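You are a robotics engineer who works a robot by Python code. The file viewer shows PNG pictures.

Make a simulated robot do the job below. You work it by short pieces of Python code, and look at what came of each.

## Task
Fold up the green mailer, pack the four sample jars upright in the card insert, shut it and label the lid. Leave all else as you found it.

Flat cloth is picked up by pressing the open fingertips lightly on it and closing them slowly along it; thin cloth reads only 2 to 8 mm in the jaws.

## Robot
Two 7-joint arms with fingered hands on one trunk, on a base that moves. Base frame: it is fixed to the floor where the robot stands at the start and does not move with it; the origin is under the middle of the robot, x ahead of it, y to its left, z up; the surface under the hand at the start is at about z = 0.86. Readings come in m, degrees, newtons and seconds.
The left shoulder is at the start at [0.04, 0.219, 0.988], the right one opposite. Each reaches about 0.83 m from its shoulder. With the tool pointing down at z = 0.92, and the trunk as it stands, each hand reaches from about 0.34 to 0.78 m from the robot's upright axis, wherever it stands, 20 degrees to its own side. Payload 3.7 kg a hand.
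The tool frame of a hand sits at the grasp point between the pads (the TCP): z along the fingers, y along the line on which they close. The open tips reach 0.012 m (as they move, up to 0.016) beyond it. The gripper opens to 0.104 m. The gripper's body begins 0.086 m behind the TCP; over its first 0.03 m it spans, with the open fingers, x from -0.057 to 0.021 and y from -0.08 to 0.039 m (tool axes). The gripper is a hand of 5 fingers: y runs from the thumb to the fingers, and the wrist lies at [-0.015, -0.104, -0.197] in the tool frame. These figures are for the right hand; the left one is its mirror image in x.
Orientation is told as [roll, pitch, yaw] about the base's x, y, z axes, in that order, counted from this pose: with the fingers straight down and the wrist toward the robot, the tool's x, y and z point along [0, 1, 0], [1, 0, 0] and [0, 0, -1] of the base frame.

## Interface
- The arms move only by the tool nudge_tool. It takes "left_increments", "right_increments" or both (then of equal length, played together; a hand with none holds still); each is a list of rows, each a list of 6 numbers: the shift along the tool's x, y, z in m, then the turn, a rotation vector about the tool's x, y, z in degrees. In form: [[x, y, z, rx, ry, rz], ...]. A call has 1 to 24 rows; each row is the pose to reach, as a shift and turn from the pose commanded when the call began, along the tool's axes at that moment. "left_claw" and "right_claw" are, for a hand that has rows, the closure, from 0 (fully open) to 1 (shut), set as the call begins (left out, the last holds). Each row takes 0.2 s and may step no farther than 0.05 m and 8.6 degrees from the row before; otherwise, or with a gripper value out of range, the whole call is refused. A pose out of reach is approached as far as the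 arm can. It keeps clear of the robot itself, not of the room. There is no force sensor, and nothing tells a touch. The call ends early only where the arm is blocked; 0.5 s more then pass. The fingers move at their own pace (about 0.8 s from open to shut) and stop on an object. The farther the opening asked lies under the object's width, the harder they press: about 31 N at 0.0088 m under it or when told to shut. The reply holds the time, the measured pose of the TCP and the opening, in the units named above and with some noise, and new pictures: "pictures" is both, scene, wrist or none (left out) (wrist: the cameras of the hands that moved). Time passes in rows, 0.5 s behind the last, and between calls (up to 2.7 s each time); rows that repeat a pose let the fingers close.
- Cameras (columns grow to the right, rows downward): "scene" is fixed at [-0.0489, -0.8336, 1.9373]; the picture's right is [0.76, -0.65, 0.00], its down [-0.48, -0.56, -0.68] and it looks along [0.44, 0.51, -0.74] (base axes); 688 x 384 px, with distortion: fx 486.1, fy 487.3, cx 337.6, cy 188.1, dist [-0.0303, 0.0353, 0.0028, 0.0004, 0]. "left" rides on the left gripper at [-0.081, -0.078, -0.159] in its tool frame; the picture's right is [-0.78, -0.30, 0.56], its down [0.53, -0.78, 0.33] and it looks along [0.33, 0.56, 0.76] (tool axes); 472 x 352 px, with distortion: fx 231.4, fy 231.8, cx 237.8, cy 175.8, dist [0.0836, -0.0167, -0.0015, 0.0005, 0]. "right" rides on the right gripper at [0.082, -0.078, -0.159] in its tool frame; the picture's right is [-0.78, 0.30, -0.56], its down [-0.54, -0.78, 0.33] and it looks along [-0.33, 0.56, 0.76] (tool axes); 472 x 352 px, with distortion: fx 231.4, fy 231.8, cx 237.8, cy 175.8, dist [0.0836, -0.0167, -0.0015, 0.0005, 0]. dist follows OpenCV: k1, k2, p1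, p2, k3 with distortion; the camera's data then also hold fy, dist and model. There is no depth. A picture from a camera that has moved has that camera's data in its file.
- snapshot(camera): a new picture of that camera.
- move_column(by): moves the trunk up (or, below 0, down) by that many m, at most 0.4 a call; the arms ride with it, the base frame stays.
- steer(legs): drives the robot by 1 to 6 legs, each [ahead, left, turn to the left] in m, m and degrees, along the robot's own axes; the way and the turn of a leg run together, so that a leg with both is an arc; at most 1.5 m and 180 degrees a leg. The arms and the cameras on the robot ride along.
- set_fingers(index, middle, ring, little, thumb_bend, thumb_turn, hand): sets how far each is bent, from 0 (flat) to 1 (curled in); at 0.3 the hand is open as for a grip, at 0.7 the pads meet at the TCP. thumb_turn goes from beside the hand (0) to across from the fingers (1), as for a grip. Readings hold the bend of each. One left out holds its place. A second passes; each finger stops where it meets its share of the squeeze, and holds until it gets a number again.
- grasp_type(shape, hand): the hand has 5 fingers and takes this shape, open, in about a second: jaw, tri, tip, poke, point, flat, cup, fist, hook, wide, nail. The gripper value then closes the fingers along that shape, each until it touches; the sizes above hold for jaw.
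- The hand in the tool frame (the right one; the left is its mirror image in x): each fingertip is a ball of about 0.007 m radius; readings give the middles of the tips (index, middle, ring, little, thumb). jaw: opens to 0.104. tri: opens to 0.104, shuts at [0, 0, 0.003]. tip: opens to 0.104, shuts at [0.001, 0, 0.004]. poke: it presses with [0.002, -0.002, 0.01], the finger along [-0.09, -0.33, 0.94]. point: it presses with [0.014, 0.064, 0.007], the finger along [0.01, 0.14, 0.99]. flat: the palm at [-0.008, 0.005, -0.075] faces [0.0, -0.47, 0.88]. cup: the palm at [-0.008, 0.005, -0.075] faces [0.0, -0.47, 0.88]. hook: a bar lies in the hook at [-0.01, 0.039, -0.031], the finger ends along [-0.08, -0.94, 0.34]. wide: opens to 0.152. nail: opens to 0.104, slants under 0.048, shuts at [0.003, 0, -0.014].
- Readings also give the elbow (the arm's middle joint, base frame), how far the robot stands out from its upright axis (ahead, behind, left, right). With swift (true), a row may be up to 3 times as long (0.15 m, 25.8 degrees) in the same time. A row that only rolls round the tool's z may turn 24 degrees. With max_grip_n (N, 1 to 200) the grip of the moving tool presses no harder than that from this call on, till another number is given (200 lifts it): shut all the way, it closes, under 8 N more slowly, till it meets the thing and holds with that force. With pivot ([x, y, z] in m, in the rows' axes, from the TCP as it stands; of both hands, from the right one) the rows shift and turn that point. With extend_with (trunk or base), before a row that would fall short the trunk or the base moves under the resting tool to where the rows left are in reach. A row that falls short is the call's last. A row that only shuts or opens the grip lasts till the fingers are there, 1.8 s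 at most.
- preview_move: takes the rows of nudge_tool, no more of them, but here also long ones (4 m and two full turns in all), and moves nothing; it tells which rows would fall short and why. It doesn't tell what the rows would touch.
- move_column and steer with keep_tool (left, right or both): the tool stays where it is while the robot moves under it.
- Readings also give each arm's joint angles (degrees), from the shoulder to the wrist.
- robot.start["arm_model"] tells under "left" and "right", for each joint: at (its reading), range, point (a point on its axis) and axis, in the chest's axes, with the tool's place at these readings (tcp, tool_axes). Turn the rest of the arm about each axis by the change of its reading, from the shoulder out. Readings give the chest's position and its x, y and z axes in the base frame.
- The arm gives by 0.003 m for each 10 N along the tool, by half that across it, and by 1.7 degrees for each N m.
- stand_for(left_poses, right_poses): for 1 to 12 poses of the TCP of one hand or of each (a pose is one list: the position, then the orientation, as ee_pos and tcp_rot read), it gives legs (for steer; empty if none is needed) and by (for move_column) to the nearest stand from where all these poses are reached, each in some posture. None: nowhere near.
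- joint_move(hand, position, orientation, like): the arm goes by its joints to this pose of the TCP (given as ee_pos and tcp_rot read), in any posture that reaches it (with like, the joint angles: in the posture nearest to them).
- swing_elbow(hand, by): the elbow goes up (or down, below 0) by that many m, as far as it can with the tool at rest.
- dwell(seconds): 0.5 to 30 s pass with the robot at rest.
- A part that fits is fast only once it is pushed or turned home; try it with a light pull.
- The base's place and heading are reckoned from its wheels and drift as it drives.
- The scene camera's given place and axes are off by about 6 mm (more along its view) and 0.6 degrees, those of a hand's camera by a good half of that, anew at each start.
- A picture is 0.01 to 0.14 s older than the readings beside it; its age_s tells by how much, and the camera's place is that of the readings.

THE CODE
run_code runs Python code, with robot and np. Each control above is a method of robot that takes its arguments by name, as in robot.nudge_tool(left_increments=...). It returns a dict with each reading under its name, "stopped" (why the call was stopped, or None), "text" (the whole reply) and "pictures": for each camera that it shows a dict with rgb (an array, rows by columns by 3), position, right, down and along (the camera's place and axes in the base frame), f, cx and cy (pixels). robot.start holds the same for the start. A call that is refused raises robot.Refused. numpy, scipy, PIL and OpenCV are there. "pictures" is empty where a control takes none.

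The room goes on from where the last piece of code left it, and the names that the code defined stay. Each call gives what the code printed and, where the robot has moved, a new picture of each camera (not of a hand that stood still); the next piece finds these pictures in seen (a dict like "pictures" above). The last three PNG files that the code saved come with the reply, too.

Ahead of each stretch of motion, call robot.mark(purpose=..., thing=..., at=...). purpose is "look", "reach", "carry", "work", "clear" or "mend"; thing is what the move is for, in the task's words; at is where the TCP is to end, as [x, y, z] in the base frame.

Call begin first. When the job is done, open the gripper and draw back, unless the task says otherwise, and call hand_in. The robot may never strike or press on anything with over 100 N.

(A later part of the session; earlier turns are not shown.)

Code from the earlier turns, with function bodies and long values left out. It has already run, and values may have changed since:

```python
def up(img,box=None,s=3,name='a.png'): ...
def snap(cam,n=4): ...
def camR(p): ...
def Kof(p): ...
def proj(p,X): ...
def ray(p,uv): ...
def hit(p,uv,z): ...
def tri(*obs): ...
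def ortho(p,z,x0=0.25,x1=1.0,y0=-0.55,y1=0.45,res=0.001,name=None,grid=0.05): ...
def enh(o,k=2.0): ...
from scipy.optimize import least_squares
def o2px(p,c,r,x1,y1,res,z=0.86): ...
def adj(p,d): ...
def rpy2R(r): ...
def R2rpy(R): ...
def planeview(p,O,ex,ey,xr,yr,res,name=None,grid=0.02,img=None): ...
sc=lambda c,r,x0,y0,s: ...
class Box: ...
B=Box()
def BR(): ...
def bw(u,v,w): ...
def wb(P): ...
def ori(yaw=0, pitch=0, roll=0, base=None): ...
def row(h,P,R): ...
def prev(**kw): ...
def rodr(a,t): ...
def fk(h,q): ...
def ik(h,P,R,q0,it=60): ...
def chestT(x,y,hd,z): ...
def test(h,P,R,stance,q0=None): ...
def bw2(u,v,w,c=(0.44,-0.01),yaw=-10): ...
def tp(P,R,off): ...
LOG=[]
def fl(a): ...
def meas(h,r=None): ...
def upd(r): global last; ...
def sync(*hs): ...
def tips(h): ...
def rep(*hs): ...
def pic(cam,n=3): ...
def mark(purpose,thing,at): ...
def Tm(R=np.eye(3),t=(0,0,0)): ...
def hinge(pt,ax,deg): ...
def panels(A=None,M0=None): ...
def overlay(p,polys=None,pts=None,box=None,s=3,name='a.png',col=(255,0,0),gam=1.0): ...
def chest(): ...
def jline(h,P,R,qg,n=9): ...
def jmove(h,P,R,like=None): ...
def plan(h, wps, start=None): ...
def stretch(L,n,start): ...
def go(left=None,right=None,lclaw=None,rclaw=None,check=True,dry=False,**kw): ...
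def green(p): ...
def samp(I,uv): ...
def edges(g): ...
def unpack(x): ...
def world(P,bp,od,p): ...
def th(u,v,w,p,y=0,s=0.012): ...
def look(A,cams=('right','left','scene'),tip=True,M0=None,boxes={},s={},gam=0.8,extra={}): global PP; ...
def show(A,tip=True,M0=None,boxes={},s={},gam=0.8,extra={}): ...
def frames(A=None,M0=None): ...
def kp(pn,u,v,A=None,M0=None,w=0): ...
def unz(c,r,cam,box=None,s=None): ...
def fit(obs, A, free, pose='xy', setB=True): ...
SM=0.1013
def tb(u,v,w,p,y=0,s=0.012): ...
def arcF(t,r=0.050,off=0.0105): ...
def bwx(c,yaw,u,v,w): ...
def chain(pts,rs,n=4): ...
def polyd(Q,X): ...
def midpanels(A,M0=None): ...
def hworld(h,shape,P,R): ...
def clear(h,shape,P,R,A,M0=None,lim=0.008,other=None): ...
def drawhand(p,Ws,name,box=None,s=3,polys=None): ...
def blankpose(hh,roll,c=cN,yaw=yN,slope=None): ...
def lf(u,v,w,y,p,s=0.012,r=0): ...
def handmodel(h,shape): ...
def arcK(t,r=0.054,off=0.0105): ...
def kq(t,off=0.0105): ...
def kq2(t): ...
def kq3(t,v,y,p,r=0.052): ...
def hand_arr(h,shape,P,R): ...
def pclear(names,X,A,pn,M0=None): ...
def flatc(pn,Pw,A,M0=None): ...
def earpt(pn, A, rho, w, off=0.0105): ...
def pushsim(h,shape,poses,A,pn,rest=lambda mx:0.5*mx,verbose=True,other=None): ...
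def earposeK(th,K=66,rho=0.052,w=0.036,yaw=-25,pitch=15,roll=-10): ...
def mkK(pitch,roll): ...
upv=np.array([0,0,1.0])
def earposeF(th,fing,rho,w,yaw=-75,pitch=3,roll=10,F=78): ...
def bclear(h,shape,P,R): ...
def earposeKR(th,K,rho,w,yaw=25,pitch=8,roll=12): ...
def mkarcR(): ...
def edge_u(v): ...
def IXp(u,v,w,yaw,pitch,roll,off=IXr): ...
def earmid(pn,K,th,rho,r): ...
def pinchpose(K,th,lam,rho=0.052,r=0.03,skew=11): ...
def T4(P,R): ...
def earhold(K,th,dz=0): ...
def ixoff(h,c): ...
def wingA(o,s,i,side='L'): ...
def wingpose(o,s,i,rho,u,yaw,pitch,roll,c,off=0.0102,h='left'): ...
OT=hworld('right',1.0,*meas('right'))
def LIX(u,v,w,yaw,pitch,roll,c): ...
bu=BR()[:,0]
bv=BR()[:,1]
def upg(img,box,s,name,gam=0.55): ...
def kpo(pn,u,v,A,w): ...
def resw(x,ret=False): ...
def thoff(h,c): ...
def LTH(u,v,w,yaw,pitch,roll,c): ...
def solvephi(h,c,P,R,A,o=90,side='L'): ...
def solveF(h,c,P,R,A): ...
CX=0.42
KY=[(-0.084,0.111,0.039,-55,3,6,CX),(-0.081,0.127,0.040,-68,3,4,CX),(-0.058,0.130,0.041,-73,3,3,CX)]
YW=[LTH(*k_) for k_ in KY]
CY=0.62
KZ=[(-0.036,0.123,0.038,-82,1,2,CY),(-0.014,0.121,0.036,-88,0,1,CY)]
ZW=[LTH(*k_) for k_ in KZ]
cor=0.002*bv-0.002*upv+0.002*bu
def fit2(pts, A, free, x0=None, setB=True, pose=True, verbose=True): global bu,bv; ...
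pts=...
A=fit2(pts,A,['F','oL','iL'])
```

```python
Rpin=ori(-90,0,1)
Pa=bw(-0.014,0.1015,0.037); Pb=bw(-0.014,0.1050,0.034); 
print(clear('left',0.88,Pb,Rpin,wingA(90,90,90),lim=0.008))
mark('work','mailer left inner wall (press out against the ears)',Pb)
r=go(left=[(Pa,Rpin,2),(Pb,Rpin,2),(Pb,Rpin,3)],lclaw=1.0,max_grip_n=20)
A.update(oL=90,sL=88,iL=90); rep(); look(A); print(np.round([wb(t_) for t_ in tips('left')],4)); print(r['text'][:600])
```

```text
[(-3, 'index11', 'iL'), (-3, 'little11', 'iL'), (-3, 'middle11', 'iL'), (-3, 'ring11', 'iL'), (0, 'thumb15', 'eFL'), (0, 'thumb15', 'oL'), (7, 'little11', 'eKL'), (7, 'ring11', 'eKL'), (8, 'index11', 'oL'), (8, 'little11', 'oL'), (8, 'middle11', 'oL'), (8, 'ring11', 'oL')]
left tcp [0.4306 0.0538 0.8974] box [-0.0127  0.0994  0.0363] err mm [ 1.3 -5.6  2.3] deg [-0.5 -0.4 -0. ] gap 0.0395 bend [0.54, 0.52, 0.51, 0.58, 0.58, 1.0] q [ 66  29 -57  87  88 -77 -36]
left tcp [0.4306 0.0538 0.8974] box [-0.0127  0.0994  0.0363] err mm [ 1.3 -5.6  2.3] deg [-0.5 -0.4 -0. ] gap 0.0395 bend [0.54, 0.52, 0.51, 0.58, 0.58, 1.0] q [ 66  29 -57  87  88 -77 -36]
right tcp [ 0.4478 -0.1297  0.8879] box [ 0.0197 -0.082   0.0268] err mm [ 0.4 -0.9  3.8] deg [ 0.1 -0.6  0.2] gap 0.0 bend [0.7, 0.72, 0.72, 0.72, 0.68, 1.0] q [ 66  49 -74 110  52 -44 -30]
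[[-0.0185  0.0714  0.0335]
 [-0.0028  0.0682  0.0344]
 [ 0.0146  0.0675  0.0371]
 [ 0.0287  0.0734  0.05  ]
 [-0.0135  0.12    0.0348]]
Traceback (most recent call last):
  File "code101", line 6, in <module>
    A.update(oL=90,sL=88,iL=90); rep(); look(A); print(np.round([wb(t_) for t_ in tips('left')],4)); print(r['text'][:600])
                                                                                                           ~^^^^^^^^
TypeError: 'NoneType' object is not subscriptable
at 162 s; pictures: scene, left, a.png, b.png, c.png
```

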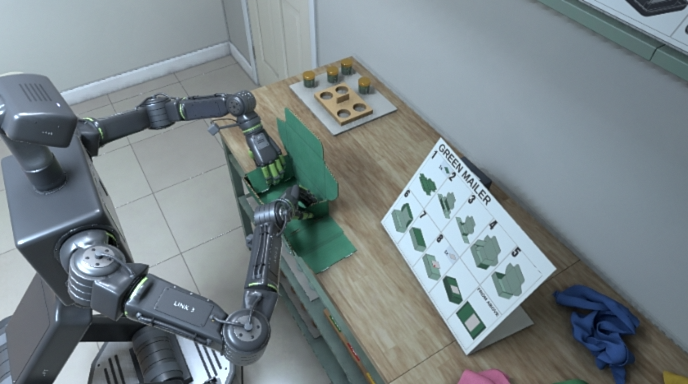

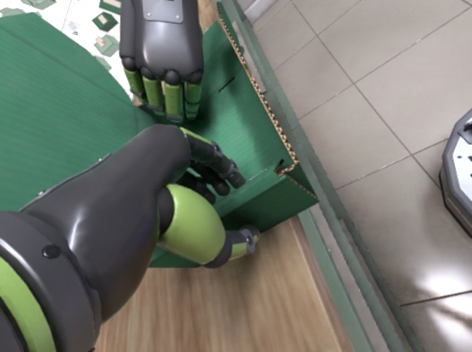

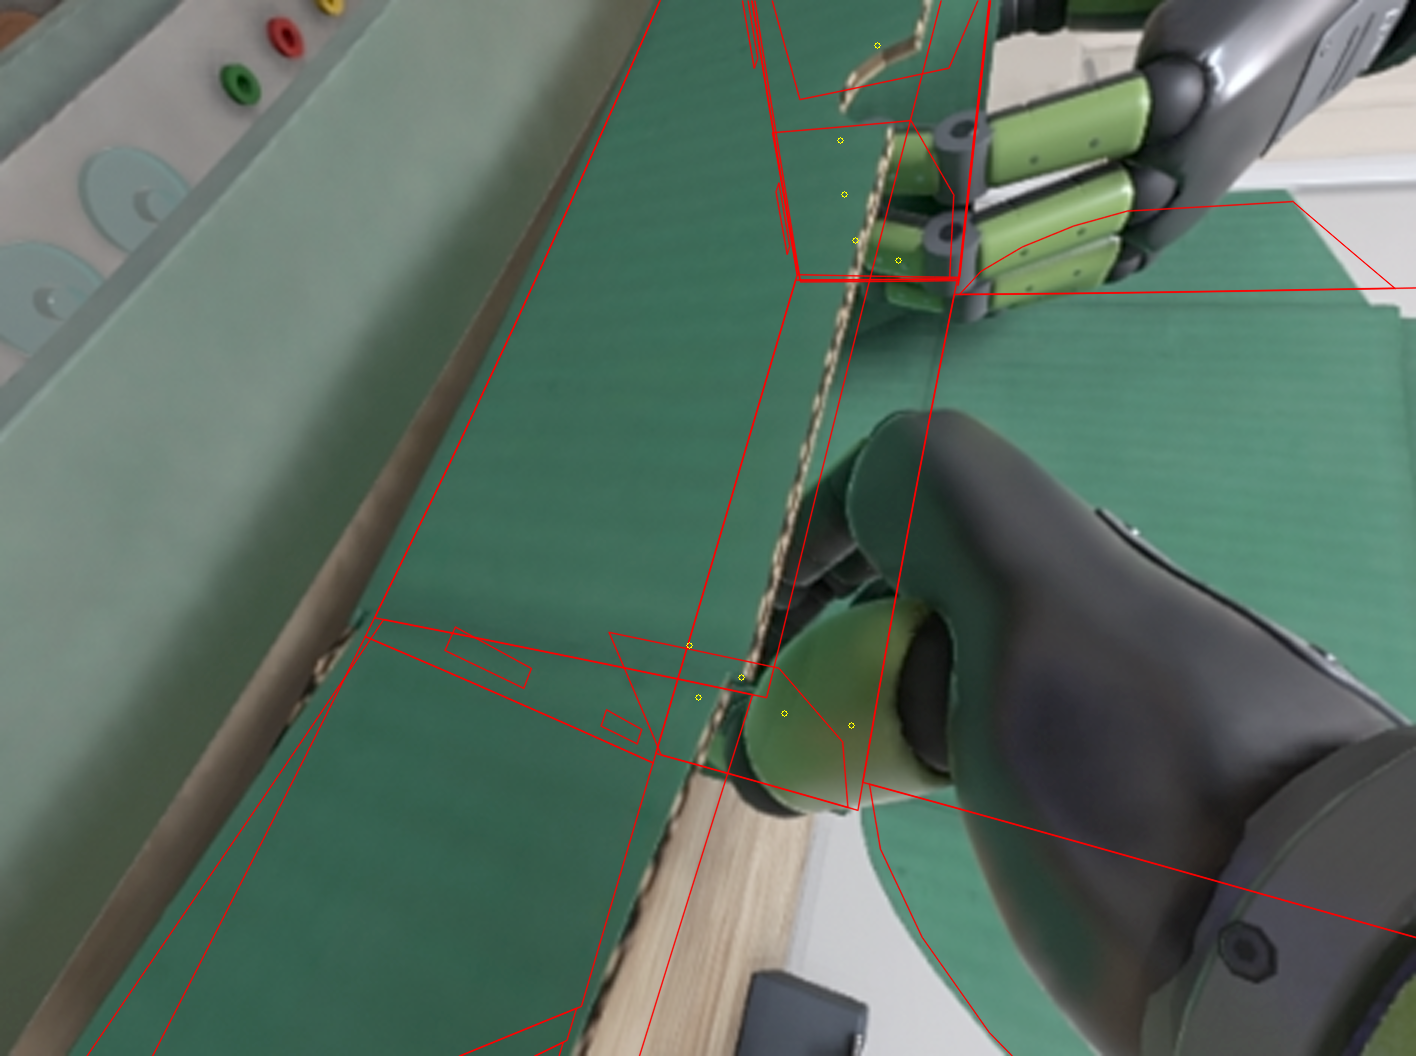

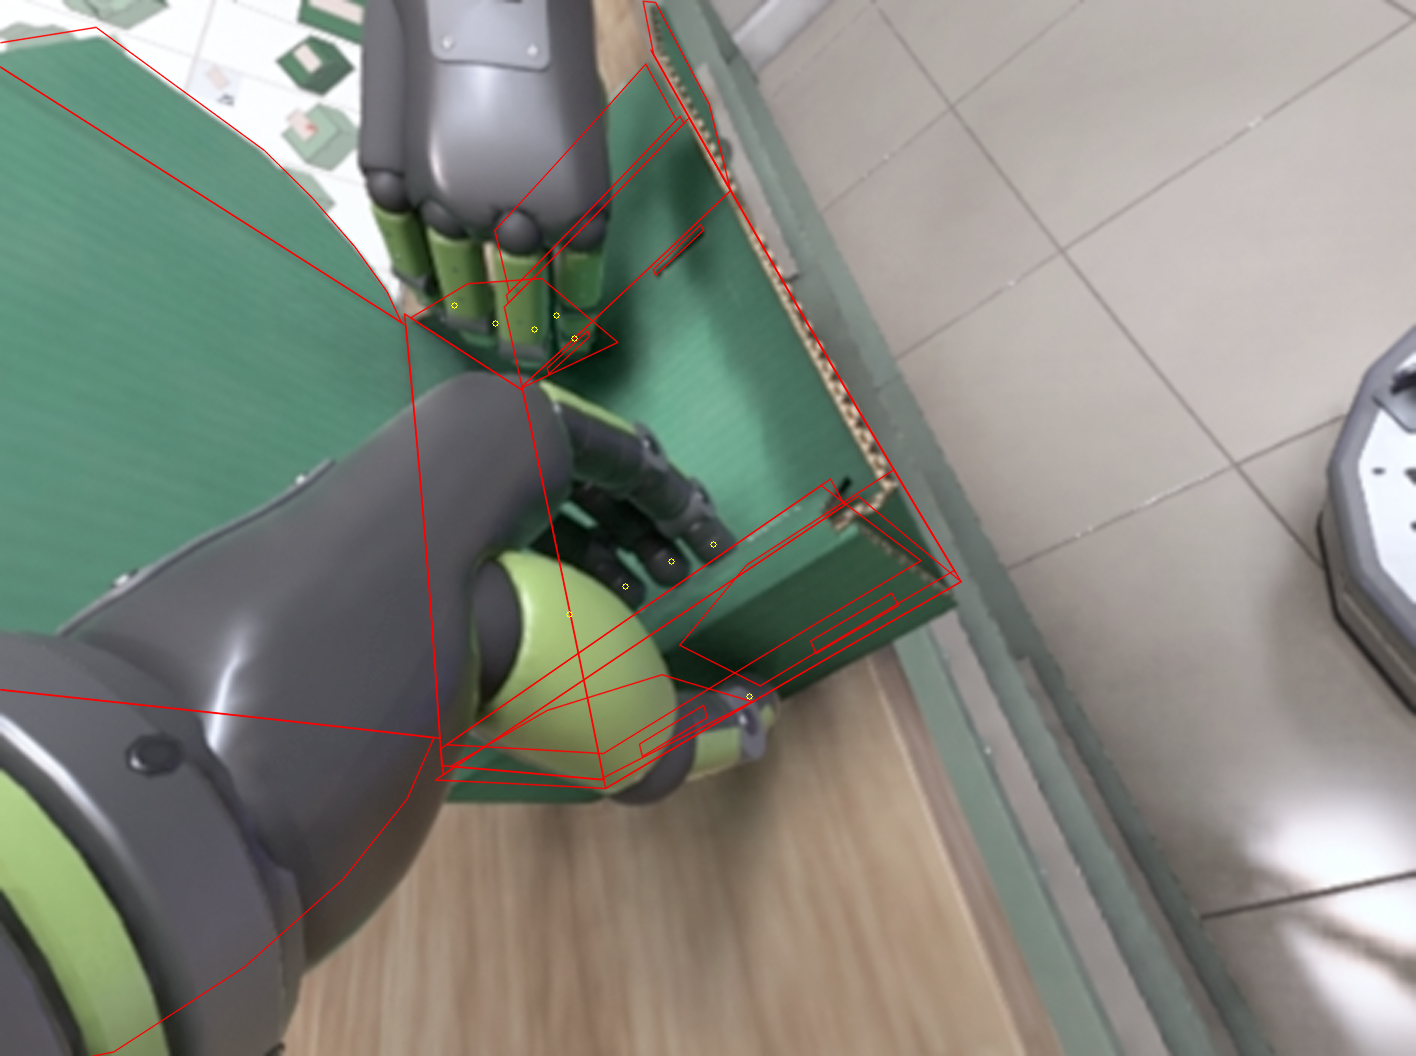

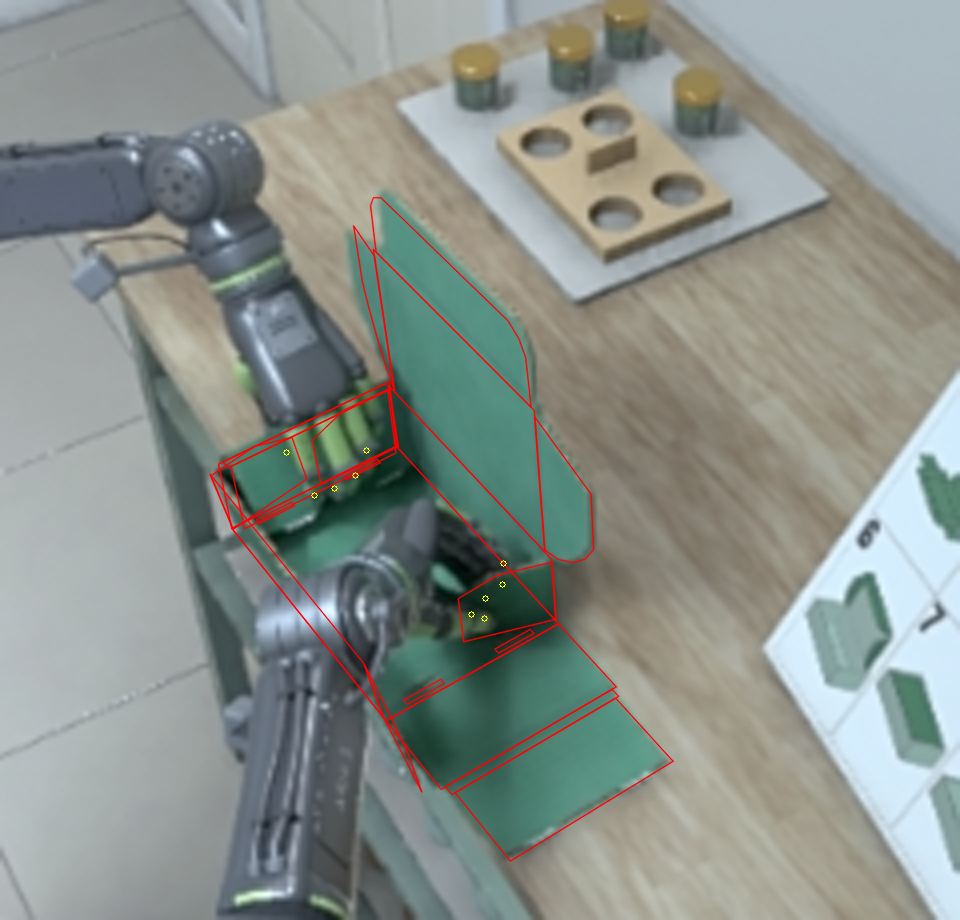

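```python
pts=[('left','oL',-0.0715,0.1077,-0.003,(957,603)),('left','oL',0.0715,0.1762,-0.003,(447,800)),('left','oL',-0.0715,0.1762,-0.003,(858,530)),('left','base',-0.052,-SM,0,(703,229)),('left','base',-0.023,-SM,0,(655,274)),('left','F',-0.1383,0.1046,-0.0015,(891,488)),('left','iR',-0.0667,-0.248,0,(648,66)),
     ('left','iL',-0.052,0.251,-0.003,(800,508)),('scene','iR',0.0667,-0.248,0,(672,760)),('scene','iR',-0.0667,-0.248,0,(511,857)),('right','F',-0.1383,-0.011,-0.0015,(890,128)),('right','base',-0.0715,-0.1077,0,(370,612)),('scene','iL',-0.023,0.251,-0.003,(313,518))]
A.update(sL=60,iL=90); A=fit2(pts,A,['F','oL','iL'])
print(np.round([wb(t_) for t_ in tips('left')],4))
CX=0.42
KQ=[(-0.034,0.133,0.041,-81,2,2),(-0.07,0.131,0.041,-69,4,3),(-0.097,0.119,0.041,-55,6,4),(-0.099,0.098,0.041,-42,6,5),(-0.081,0.092,0.039,-38,4,5),(-0.081,0.088,0.030,-36,1,4),(-0.0815,0.089,0.024,-34,-1,3),(-0.0815,0.094,0.021,-33,-2,3)]
QW=[LTH(*k_,CX) for k_ in KQ]
for p_ in QW:
    ph=solvephi('left',CX,*p_,A); F_=solveF('left',CX,*p_,A)
    A2=dict(A); A2.update(oL=90,sL=min(90,ph[0]/2),iL=ph[0]-min(90,ph[0]/2),F=max(81,F_[0]) if F_ else 81)
    print(np.round(wb(p_[0]),3),ph,F_,[c for c in clear('left',CX,*p_,A2,lim=0.009,other=OT) if c[2]!='iL'][:7])
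print(prev(left=QW))
```

```text
d [1.8 1.8] -0.9 {'F': np.float64(82.8), 'oL': np.float64(89.4), 'iL': np.float64(91.9)} res [1.4 6.4 0.2 1.2 0.7 1.8 2.  7.2 0.4 2.2 5.9 2.2 0.9] B [ 0.4368 -0.0445  0.8611] -5.66
[[-0.0213  0.0691  0.0335]
 [-0.0055  0.0661  0.0344]
 [ 0.0119  0.0657  0.0371]
 [ 0.0259  0.0718  0.05  ]
 [-0.017   0.1177  0.0348]]
[-0.028  0.096  0.047] (139, 'middle11', array([-0.011,  0.048, -0.01 ])) None []
[-0.057  0.096  0.048] (144, 'ring11', array([-0.017,  0.034, -0.01 ])) None []
[-0.076  0.088  0.05 ] (144, 'ring11', array([-0.032,  0.03 , -0.01 ])) None [(9, 'little10', 'sL')]
[-0.072  0.073  0.05 ] (137, 'ring11', array([-0.026,  0.035, -0.01 ])) (73, 'thumb12') []
[-0.052  0.069  0.046] (140, 'ring11', array([-0.006,  0.038, -0.01 ])) (92, 'thumb15') [(1, 'thumb15', 'F'), (9, 'thumb10', 'sL')]
[-0.051  0.066  0.035] (153, 'little11', array([ 0.004,  0.028, -0.01 ])) (92, 'thumb15') [(0, 'thumb15', 'F')]
[-0.05   0.068  0.028] (166, 'little11', array([ 0.004,  0.032, -0.01 ])) (92, 'thumb9') [(0, 'thumb9', 'F'), (9, 'thumb8', 'sL')]
[-0.05   0.073  0.025] (178, 'little11', array([ 0.004,  0.033, -0.01 ])) (93, 'thumb9') [(0, 'thumb9', 'F'), (5, 'thumb7', 'sL'), (6, 'little3', 'sL'), (8, 'thumb13', 'eFL'), (9, 'thumb12', 'oL')]
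every row is in reach
left fingertips at the last pose, as now bent (base frame): [[0.413, 0.009, 0.882], [0.426, 0.021, 0.884], [0.435, 0.034, 0.887], [0.442, 0.047, 0.901], [0.379, 0.044, 0.886]]
at 162 s; pictures: scene
```

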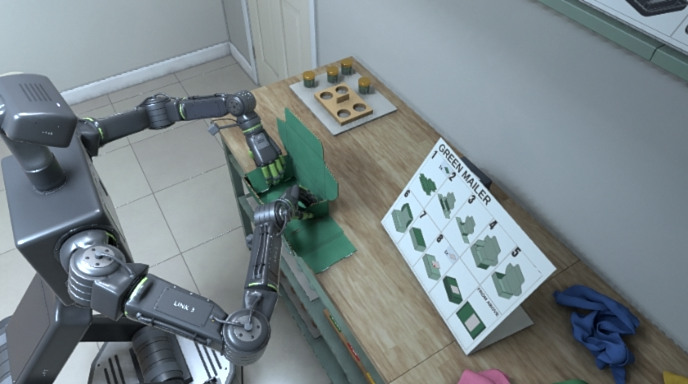

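```python
mark('mend','mailer front wall (upright, so its ear goes under the side wall)',QW[4][0])
r=go(left=[(P_,R_,n_) for (P_,R_),n_ in zip(QW[:5],[2,2,2,2,2])],lclaw=CX,max_grip_n=200)
A.update(oL=90,sL=65,iL=70,F=90); rep(); look(A); print(np.round([wb(t_) for t_ in tips('left')],4))
```

```text
left tcp [0.3933 0.0255 0.909 ] box [-0.0502  0.0653  0.0479] err mm [ 1.6 -3.4  1.5] deg [ 0.   0.  -0.1] gap 0.062 bend [0.47, 0.47, 0.48, 0.49, 0.45, 0.99] q [ 62  27 -62 115  42 -85  38]
left tcp [0.3933 0.0255 0.909 ] box [-0.0502  0.0653  0.0479] err mm [ 1.6 -3.4  1.5] deg [ 0.   0.  -0.1] gap 0.062 bend [0.47, 0.47, 0.48, 0.49, 0.45, 0.99] q [ 62  27 -62 115  42 -85  38]
right tcp [ 0.4482 -0.1295  0.8878] box [ 0.0197 -0.0835  0.0267] err mm [ 0.8 -0.6  3.7] deg [-0.  -0.6  0. ] gap 0.0 bend [0.7, 0.72, 0.72, 0.72, 0.68, 1.0] q [ 66  49 -74 110  52 -44 -30]
[[-0.0255  0.0383  0.0453]
 [-0.0133  0.0512  0.0474]
 [-0.0056  0.0651  0.0517]
 [ 0.0024  0.0768  0.0662]
 [-0.0804  0.0896  0.0421]]
at 165 s; pictures: scene, left, a.png, b.png, c.png
```

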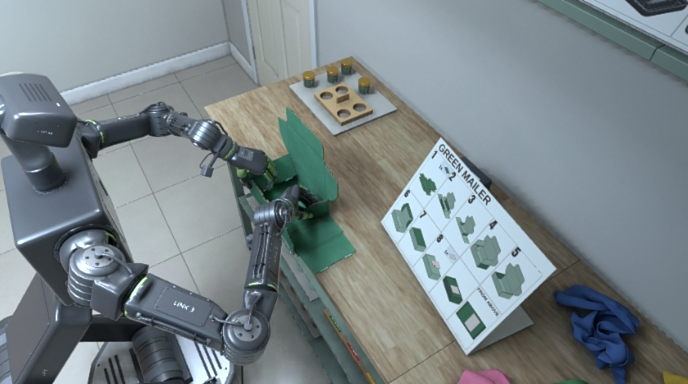

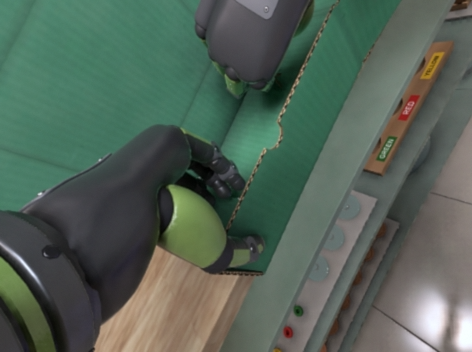

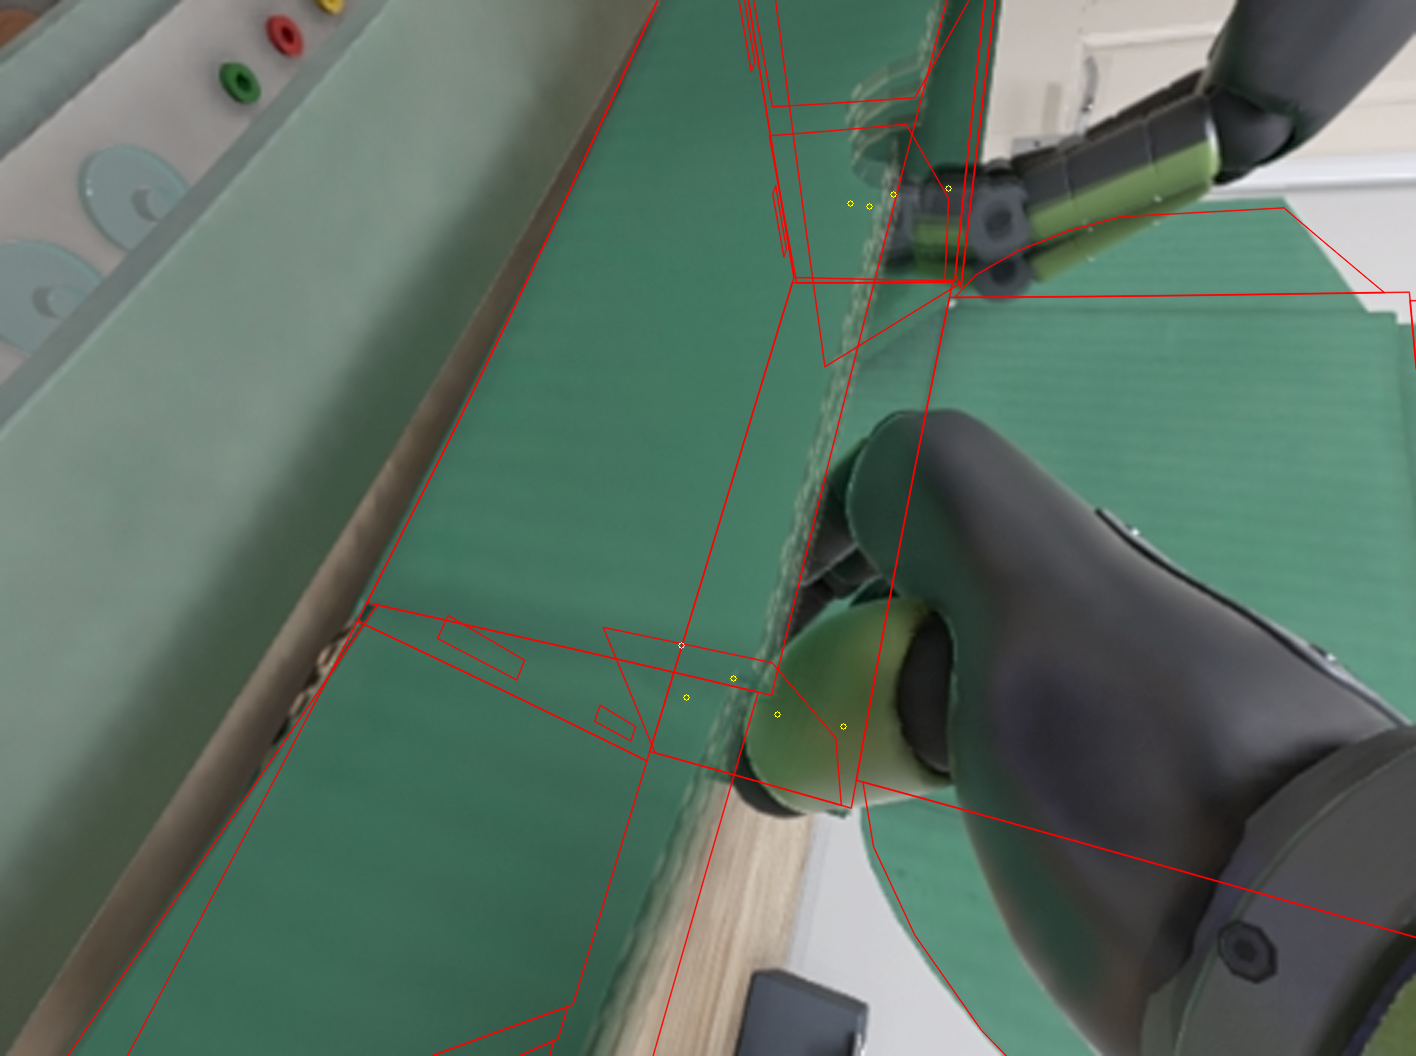

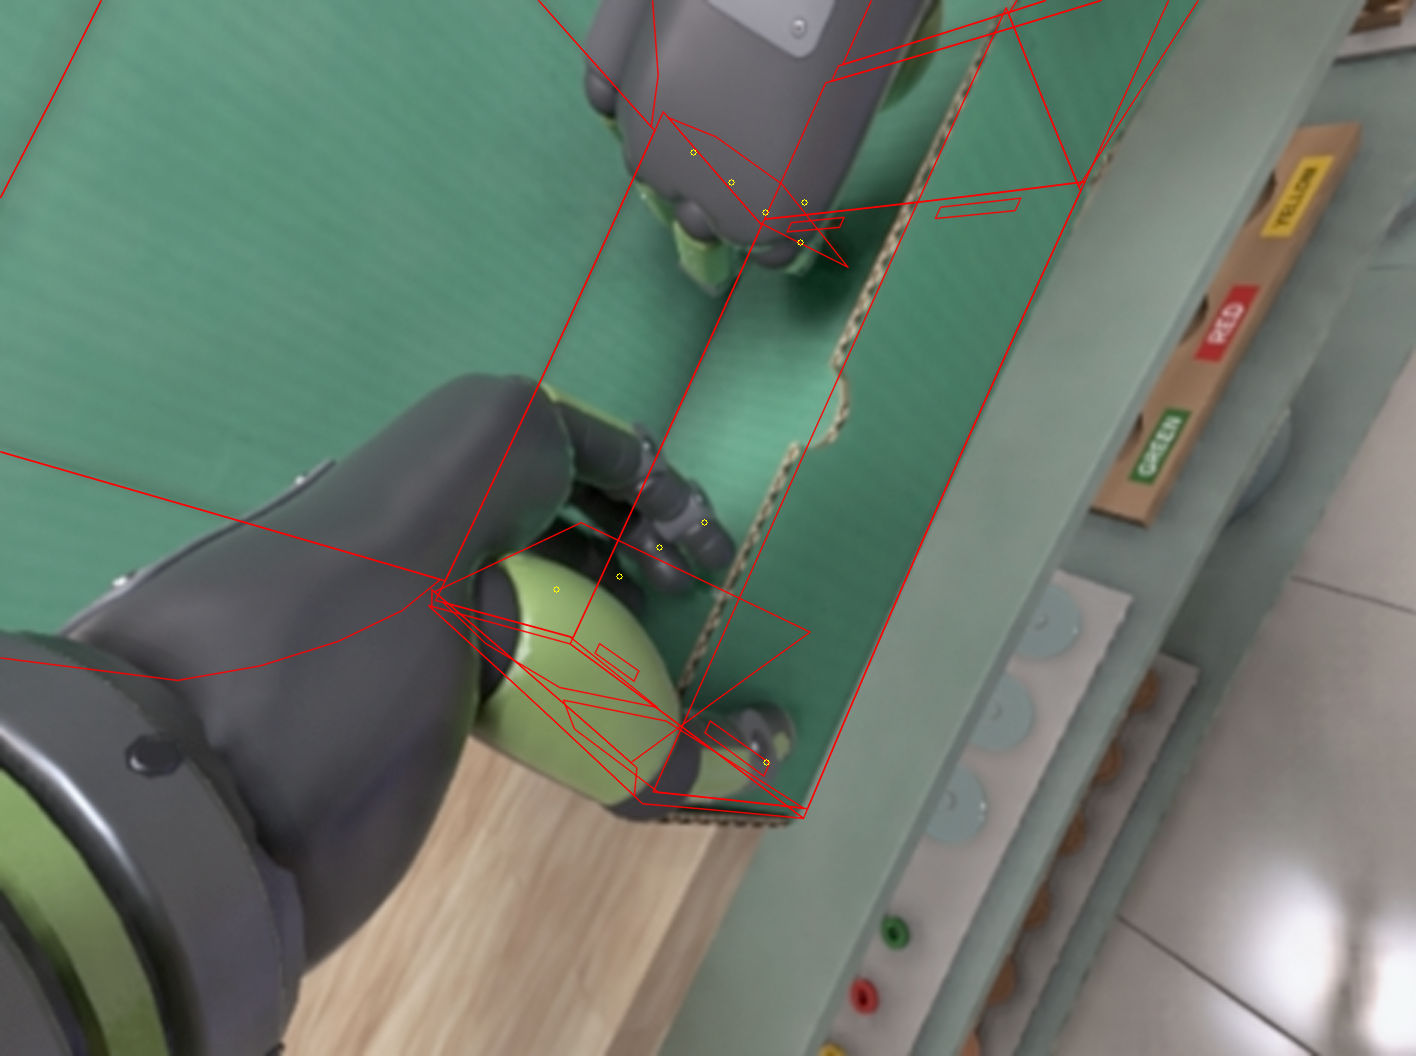

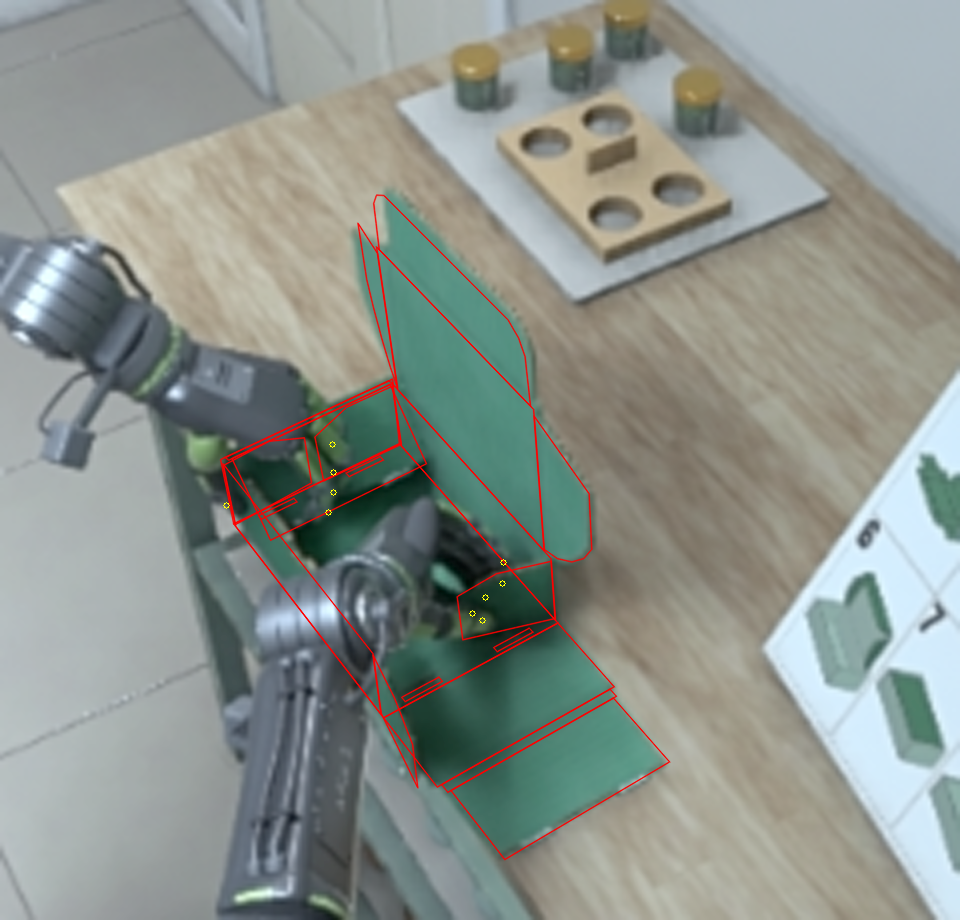

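```python
r=robot.snapshot(camera='left'); print(r['text'][:1800]); upd(r); rep(); print(np.round([wb(t_) for t_ in tips('left')],4)); look(A)
```

```text
taken
Traceback (most recent call last):
  File "code104", line 1, in <module>
    r=robot.snapshot(camera='left'); print(r['text'][:1800]); upd(r); rep(); print(np.round([wb(t_) for t_ in tips('left')],4)); look(A)
                                                                      ~~~^^
  File "code10", line 19, in rep
    P,R=meas(h);P0,R0_=cmd[h]
        ~~~~^^^
  File "code10", line 7, in meas
    r=r or last; return np.array(r[h+'_ee_pos']),rpy2R(r[h+'_tcp_rot'])
                                 ~^^^^^^^^^^^^^
KeyError: 'left_ee_pos'
at 165 s; pictures: none, as the robot has not moved
```

```python
print(type(LOG),len(LOG)); 
for x in LOG[::-1]:
    if isinstance(x,dict) and 'left_ee_pos' in x: last=x; break
print([k_ for k_ in last.keys()]); 
pv=robot.preview_move(left_increments=[[0,0,0,0,0,0]]); print(pv['text']); print(pv.keys())
print(np.round(tips('left'),3))
look(A)
```

```text
<class 'list'> 140
['stopped', 'text', 'taken', 'pictures']
every row is in reach
left fingertips at the last pose, as now bent (base frame): [[0.409, 0.004, 0.907], [0.421, 0.016, 0.908], [0.431, 0.029, 0.913], [0.439, 0.039, 0.927], [0.371, 0.046, 0.904]]
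dict_keys(['stopped', 'text', 'every row is in reach', 'left fingertips at the last pose, as now bent (base frame)', 'pictures'])
Traceback (most recent call last):
  File "code105", line 6, in <module>
    print(np.round(tips('left'),3))
                   ~~~~^^^^^^^^
  File "code10", line 16, in tips
    P,R=meas(h);return P+np.array(last[h+'_fingertips'])@R.T
        ~~~~^^^
  File "code10", line 7, in meas
    r=r or last; return np.array(r[h+'_ee_pos']),rpy2R(r[h+'_tcp_rot'])
                                 ~^^^^^^^^^^^^^
KeyError: 'left_ee_pos'
at 165 s; pictures: scene
```

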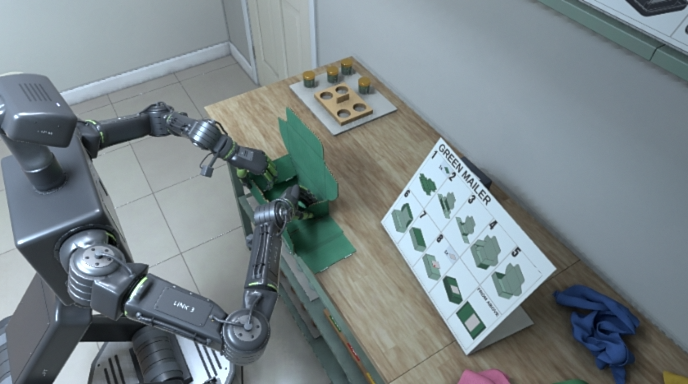

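```python
r=robot.dwell(seconds=0.5); upd(r); print(r['text'][:2500]); rep(); print(np.round([wb(t_) for t_ in tips('left')],4)); look(A)
```

```text
clock: 165.8
left_ee_pos: [0.3935, 0.025, 0.9092]
left_tcp_rot: [5.1, -4.0, -44.0]
left_finger_gap: 0.0425
left_shape: jaw
left_bend: [0.54, 0.54, 0.56, 0.58, 0.54, 1.0]
left_fingertips: [[-0.0056, 0.0274, 0.0037], [0.0108, 0.0274, 0.0035], [0.0288, 0.0257, 0.0012], [0.0429, 0.0248, -0.0115], [-0.0008, -0.0299, 0.003]]
left_joint angles: [62.5, 26.6, -61.7, 115.3, 41.7, -85.0, 38.4]
left_elbow: [0.2818, 0.3797, 0.9921]
right_ee_pos: [0.4482, -0.1297, 0.8878]
right_tcp_rot: [-43.5, 1.3, 72.0]
right_finger_gap: 0.0
right_shape: jaw
right_bend: [0.7, 0.72, 0.72, 0.72, 0.68, 1.0]
right_fingertips: [[0.0063, 0.0036, 0.004], [-0.0109, 0.0019, 0.0008], [-0.0278, -0.0007, 0.0002], [-0.0421, 0.0011, -0.0116], [0.0002, -0.0091, 0.0028]]
right_joint angles: [66.2, 49.0, -73.5, 109.8, 52.4, -43.6, -30.5]
right_elbow: [0.0889, -0.3928, 1.0305]
trunk travel left (down, up): [-0.355, 0.116]
robot x, y, heading: [-0.0767, 0.0902, -9.9]
stands out: [0.588, 0.372, 0.416, 0.518]
chest position: [-0.0765, 0.0904, 1.117]
chest axes: [[0.9847, -0.1741, -0.0009], [0.1741, 0.9847, 0.0007], [0.0008, -0.0009, 1.0]]
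left tcp [0.3935 0.025  0.9092] box [-0.05    0.0648  0.0481] err mm [ 1.9 -3.9  1.7] deg [ 0.1 -0.1 -0.3] gap 0.0425 bend [0.54, 0.54, 0.56, 0.58, 0.54, 1.0] q [ 62  27 -62 115  42 -85  38]
right tcp [ 0.4482 -0.1297  0.8878] box [ 0.0197 -0.0837  0.0267] err mm [ 0.8 -0.8  3.7] deg [-0.  -0.6  0. ] gap 0.0 bend [0.7, 0.72, 0.72, 0.72, 0.68, 1.0] q [ 66  49 -74 110  52 -44 -30]
[[-0.0316  0.0436  0.0458]
 [-0.0215  0.0565  0.0475]
 [-0.0121  0.0716  0.0513]
 [-0.0055  0.0829  0.0651]
 [-0.0735  0.0828  0.043 ]]
at 166 s; pictures: scene, a.png, b.png, c.png
```

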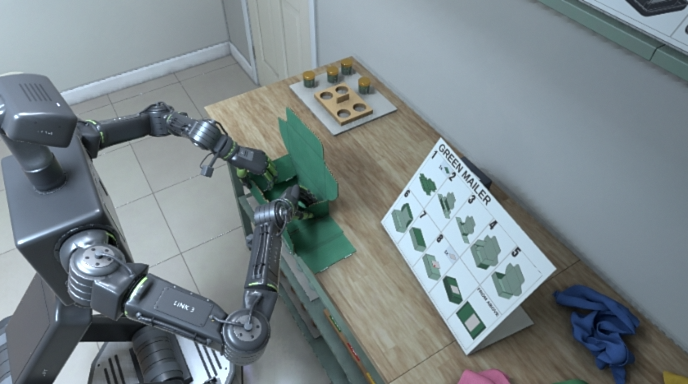

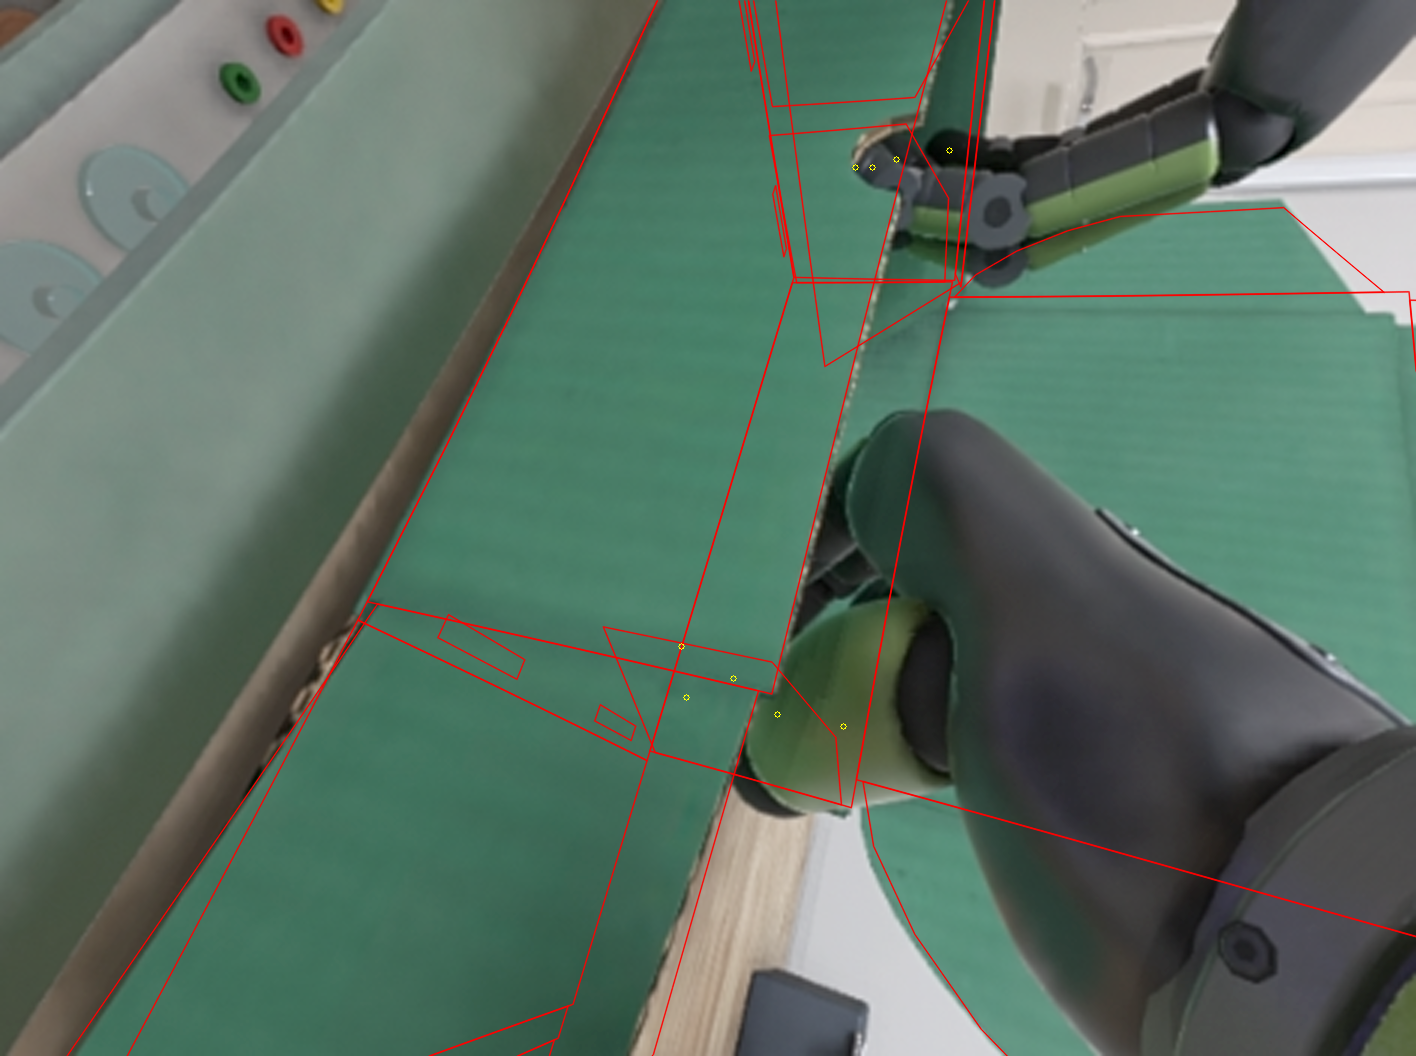

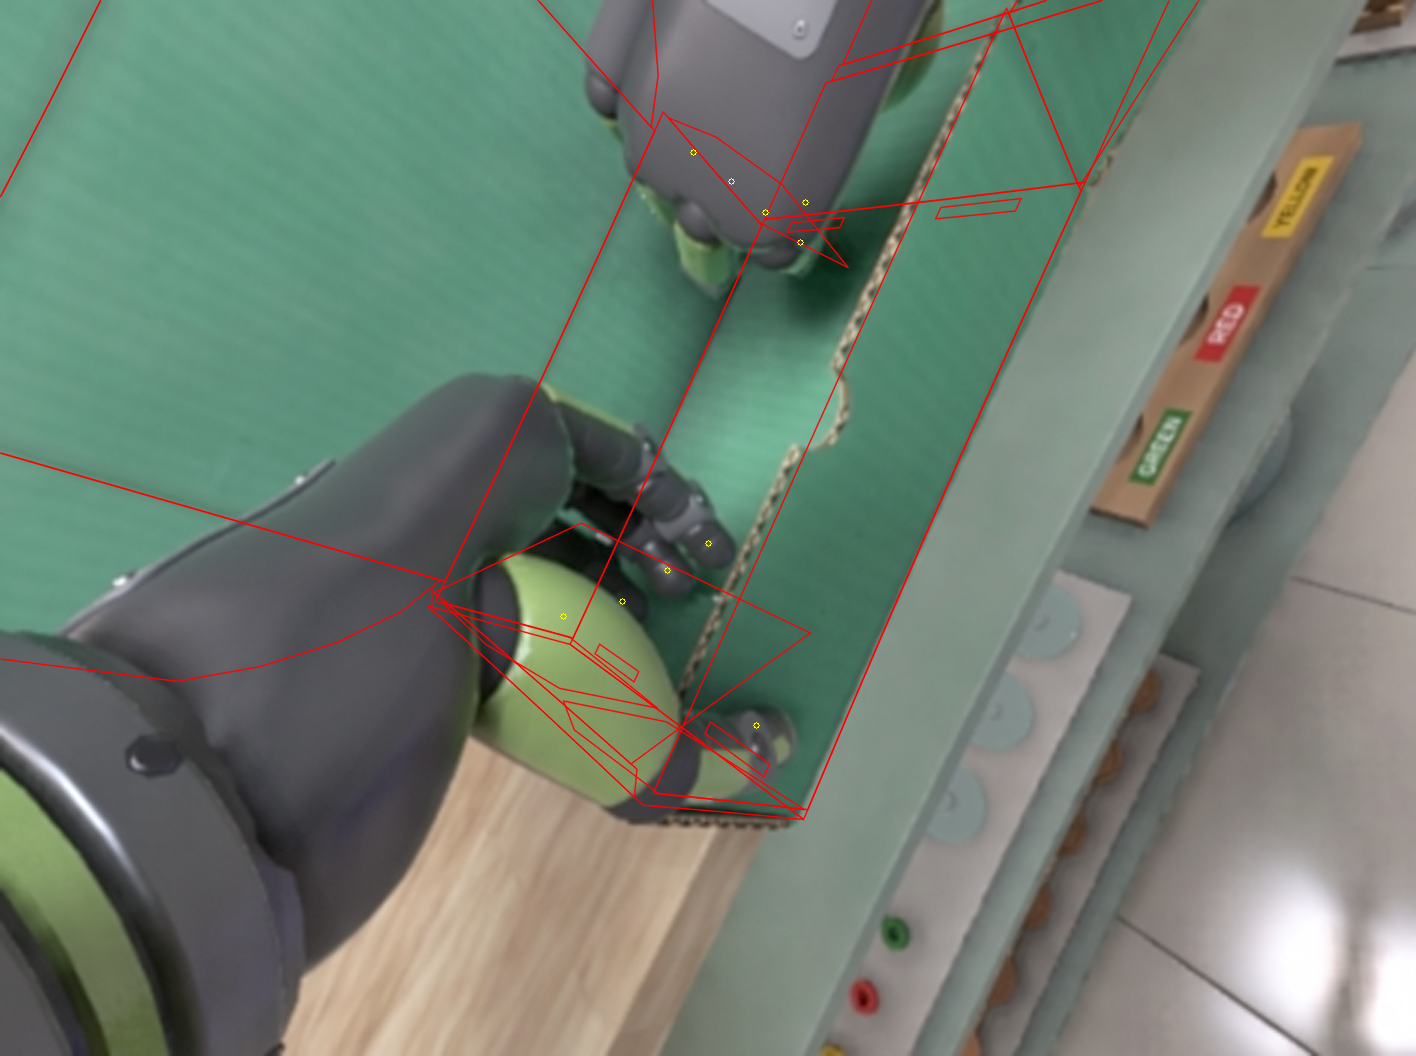

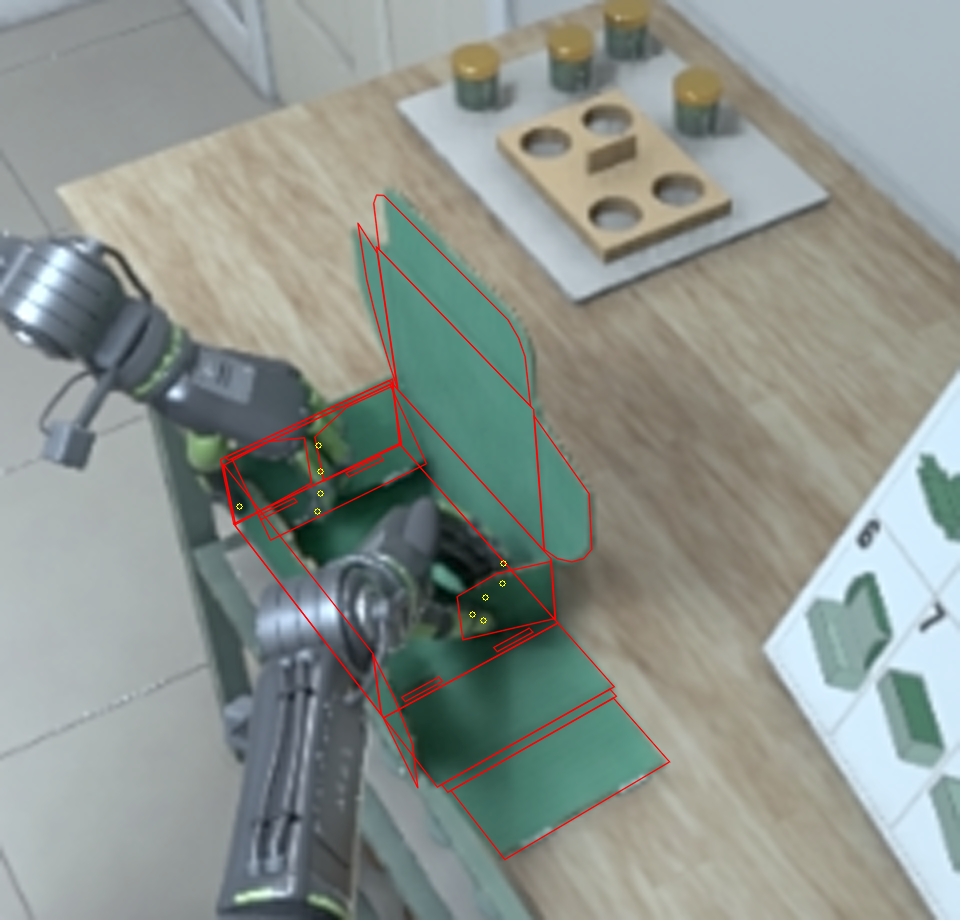

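```python
CQ=0.55
err=0.002*bu-0.0035*bv+0.002*upv
KQ=[(-0.0755,0.083,0.037,-37,2,4),(-0.0755,0.084,0.029,-35,0,3),(-0.0755,0.087,0.025,-34,-1,3),(-0.0755,0.0905,0.023,-34,-1,3)]
QW=[LTH(*k_,CQ) for k_ in KQ]
for p_ in QW:
    ph=solvephi('left',CQ,*p_,A)
    A2=dict(A); A2.update(oL=90,sL=min(90,ph[0]/2),iL=ph[0]-min(90,ph[0]/2),F=91)
    print(np.round(wb(p_[0]),3),ph,np.round(wb(hworld('left',CQ,*p_)['little'][-1,:3]),4),[c for c in clear('left',CQ,*p_,A2,lim=0.008,other=OT) if c[2]!='iL'][:7])
mark('work','mailer left inner wall (tabs into the slots)',QW[-1][0])
r=go(left=[(P_-err,R_,n_) for (P_,R_),n_ in zip(QW,[2,2,2,2])],lclaw=CQ)
A.update(oL=90,sL=88,iL=90,F=91); rep(); look(A); print(np.round([wb(t_) for t_ in tips('left')],4)); print(last['text'][:200])
```

```text
[-0.051  0.064  0.043] (148, 'little11', array([-0.002,  0.022, -0.01 ])) [-0.0024  0.0803  0.0581] [(-6, 'thumb15', 'F')]
[-0.05   0.066  0.034] (165, 'little11', array([-0.002,  0.026, -0.01 ])) [-0.0016  0.0837  0.0472] [(-6, 'thumb15', 'F')]
[-0.05   0.069  0.03 ] (176, 'little11', array([-0.001,  0.028, -0.01 ])) [-0.0014  0.0878  0.0422] [(-6, 'thumb15', 'F'), (7, 'thumb9', 'sL')]
[-0.05   0.073  0.028] (183, 'little11', array([-0.001,  0.028, -0.01 ])) [-0.0014  0.0913  0.0402] [(-6, 'thumb15', 'F'), (4, 'thumb8', 'sL'), (6, 'little5', 'sL'), (6, 'thumb12', 'eFL')]
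left tcp [0.3933 0.0325 0.8897] box [-0.0509  0.0723  0.0286] err mm [ 1.1 -4.2  3. ] deg [-0.1 -0.3 -0.3] gap 0.0477 bend [0.52, 0.52, 0.52, 0.52, 0.51, 1.0] q [ 61  26 -62 112  43 -87  40]
left tcp [0.3933 0.0325 0.8897] box [-0.0509  0.0723  0.0286] err mm [ 1.1 -4.2  3. ] deg [-0.1 -0.3 -0.3] gap 0.0477 bend [0.52, 0.52, 0.52, 0.52, 0.51, 1.0] q [ 61  26 -62 112  43 -87  40]
right tcp [ 0.4481 -0.1292  0.8884] box [ 0.0196 -0.0832  0.0273] err mm [ 0.7 -0.3  4.3] deg [-0.  -0.6  0.1] gap 0.0 bend [0.7, 0.72, 0.72, 0.72, 0.68, 1.0] q [ 66  49 -74 110  53 -44 -31]
[[-0.0294  0.0511  0.0241]
 [-0.0194  0.0642  0.0258]
 [-0.0104  0.0775  0.0297]
 [ 0.0005  0.0876  0.043 ]
 [-0.0778  0.0908  0.0268]]
clock: 167.9
left_ee_pos: [0.3933, 0.0325, 0.8897]
left_tcp_rot: [3.1, 0.7, -40.0]
left_finger_gap: 0.0477
left_shape: jaw
left_bend: [0.52, 0.52, 0.52, 0.52, 0.51, 1.0]
left_fingertips: [[-0.0056, 0.
at 168 s; pictures: scene, left, a.png, b.png, c.png
```

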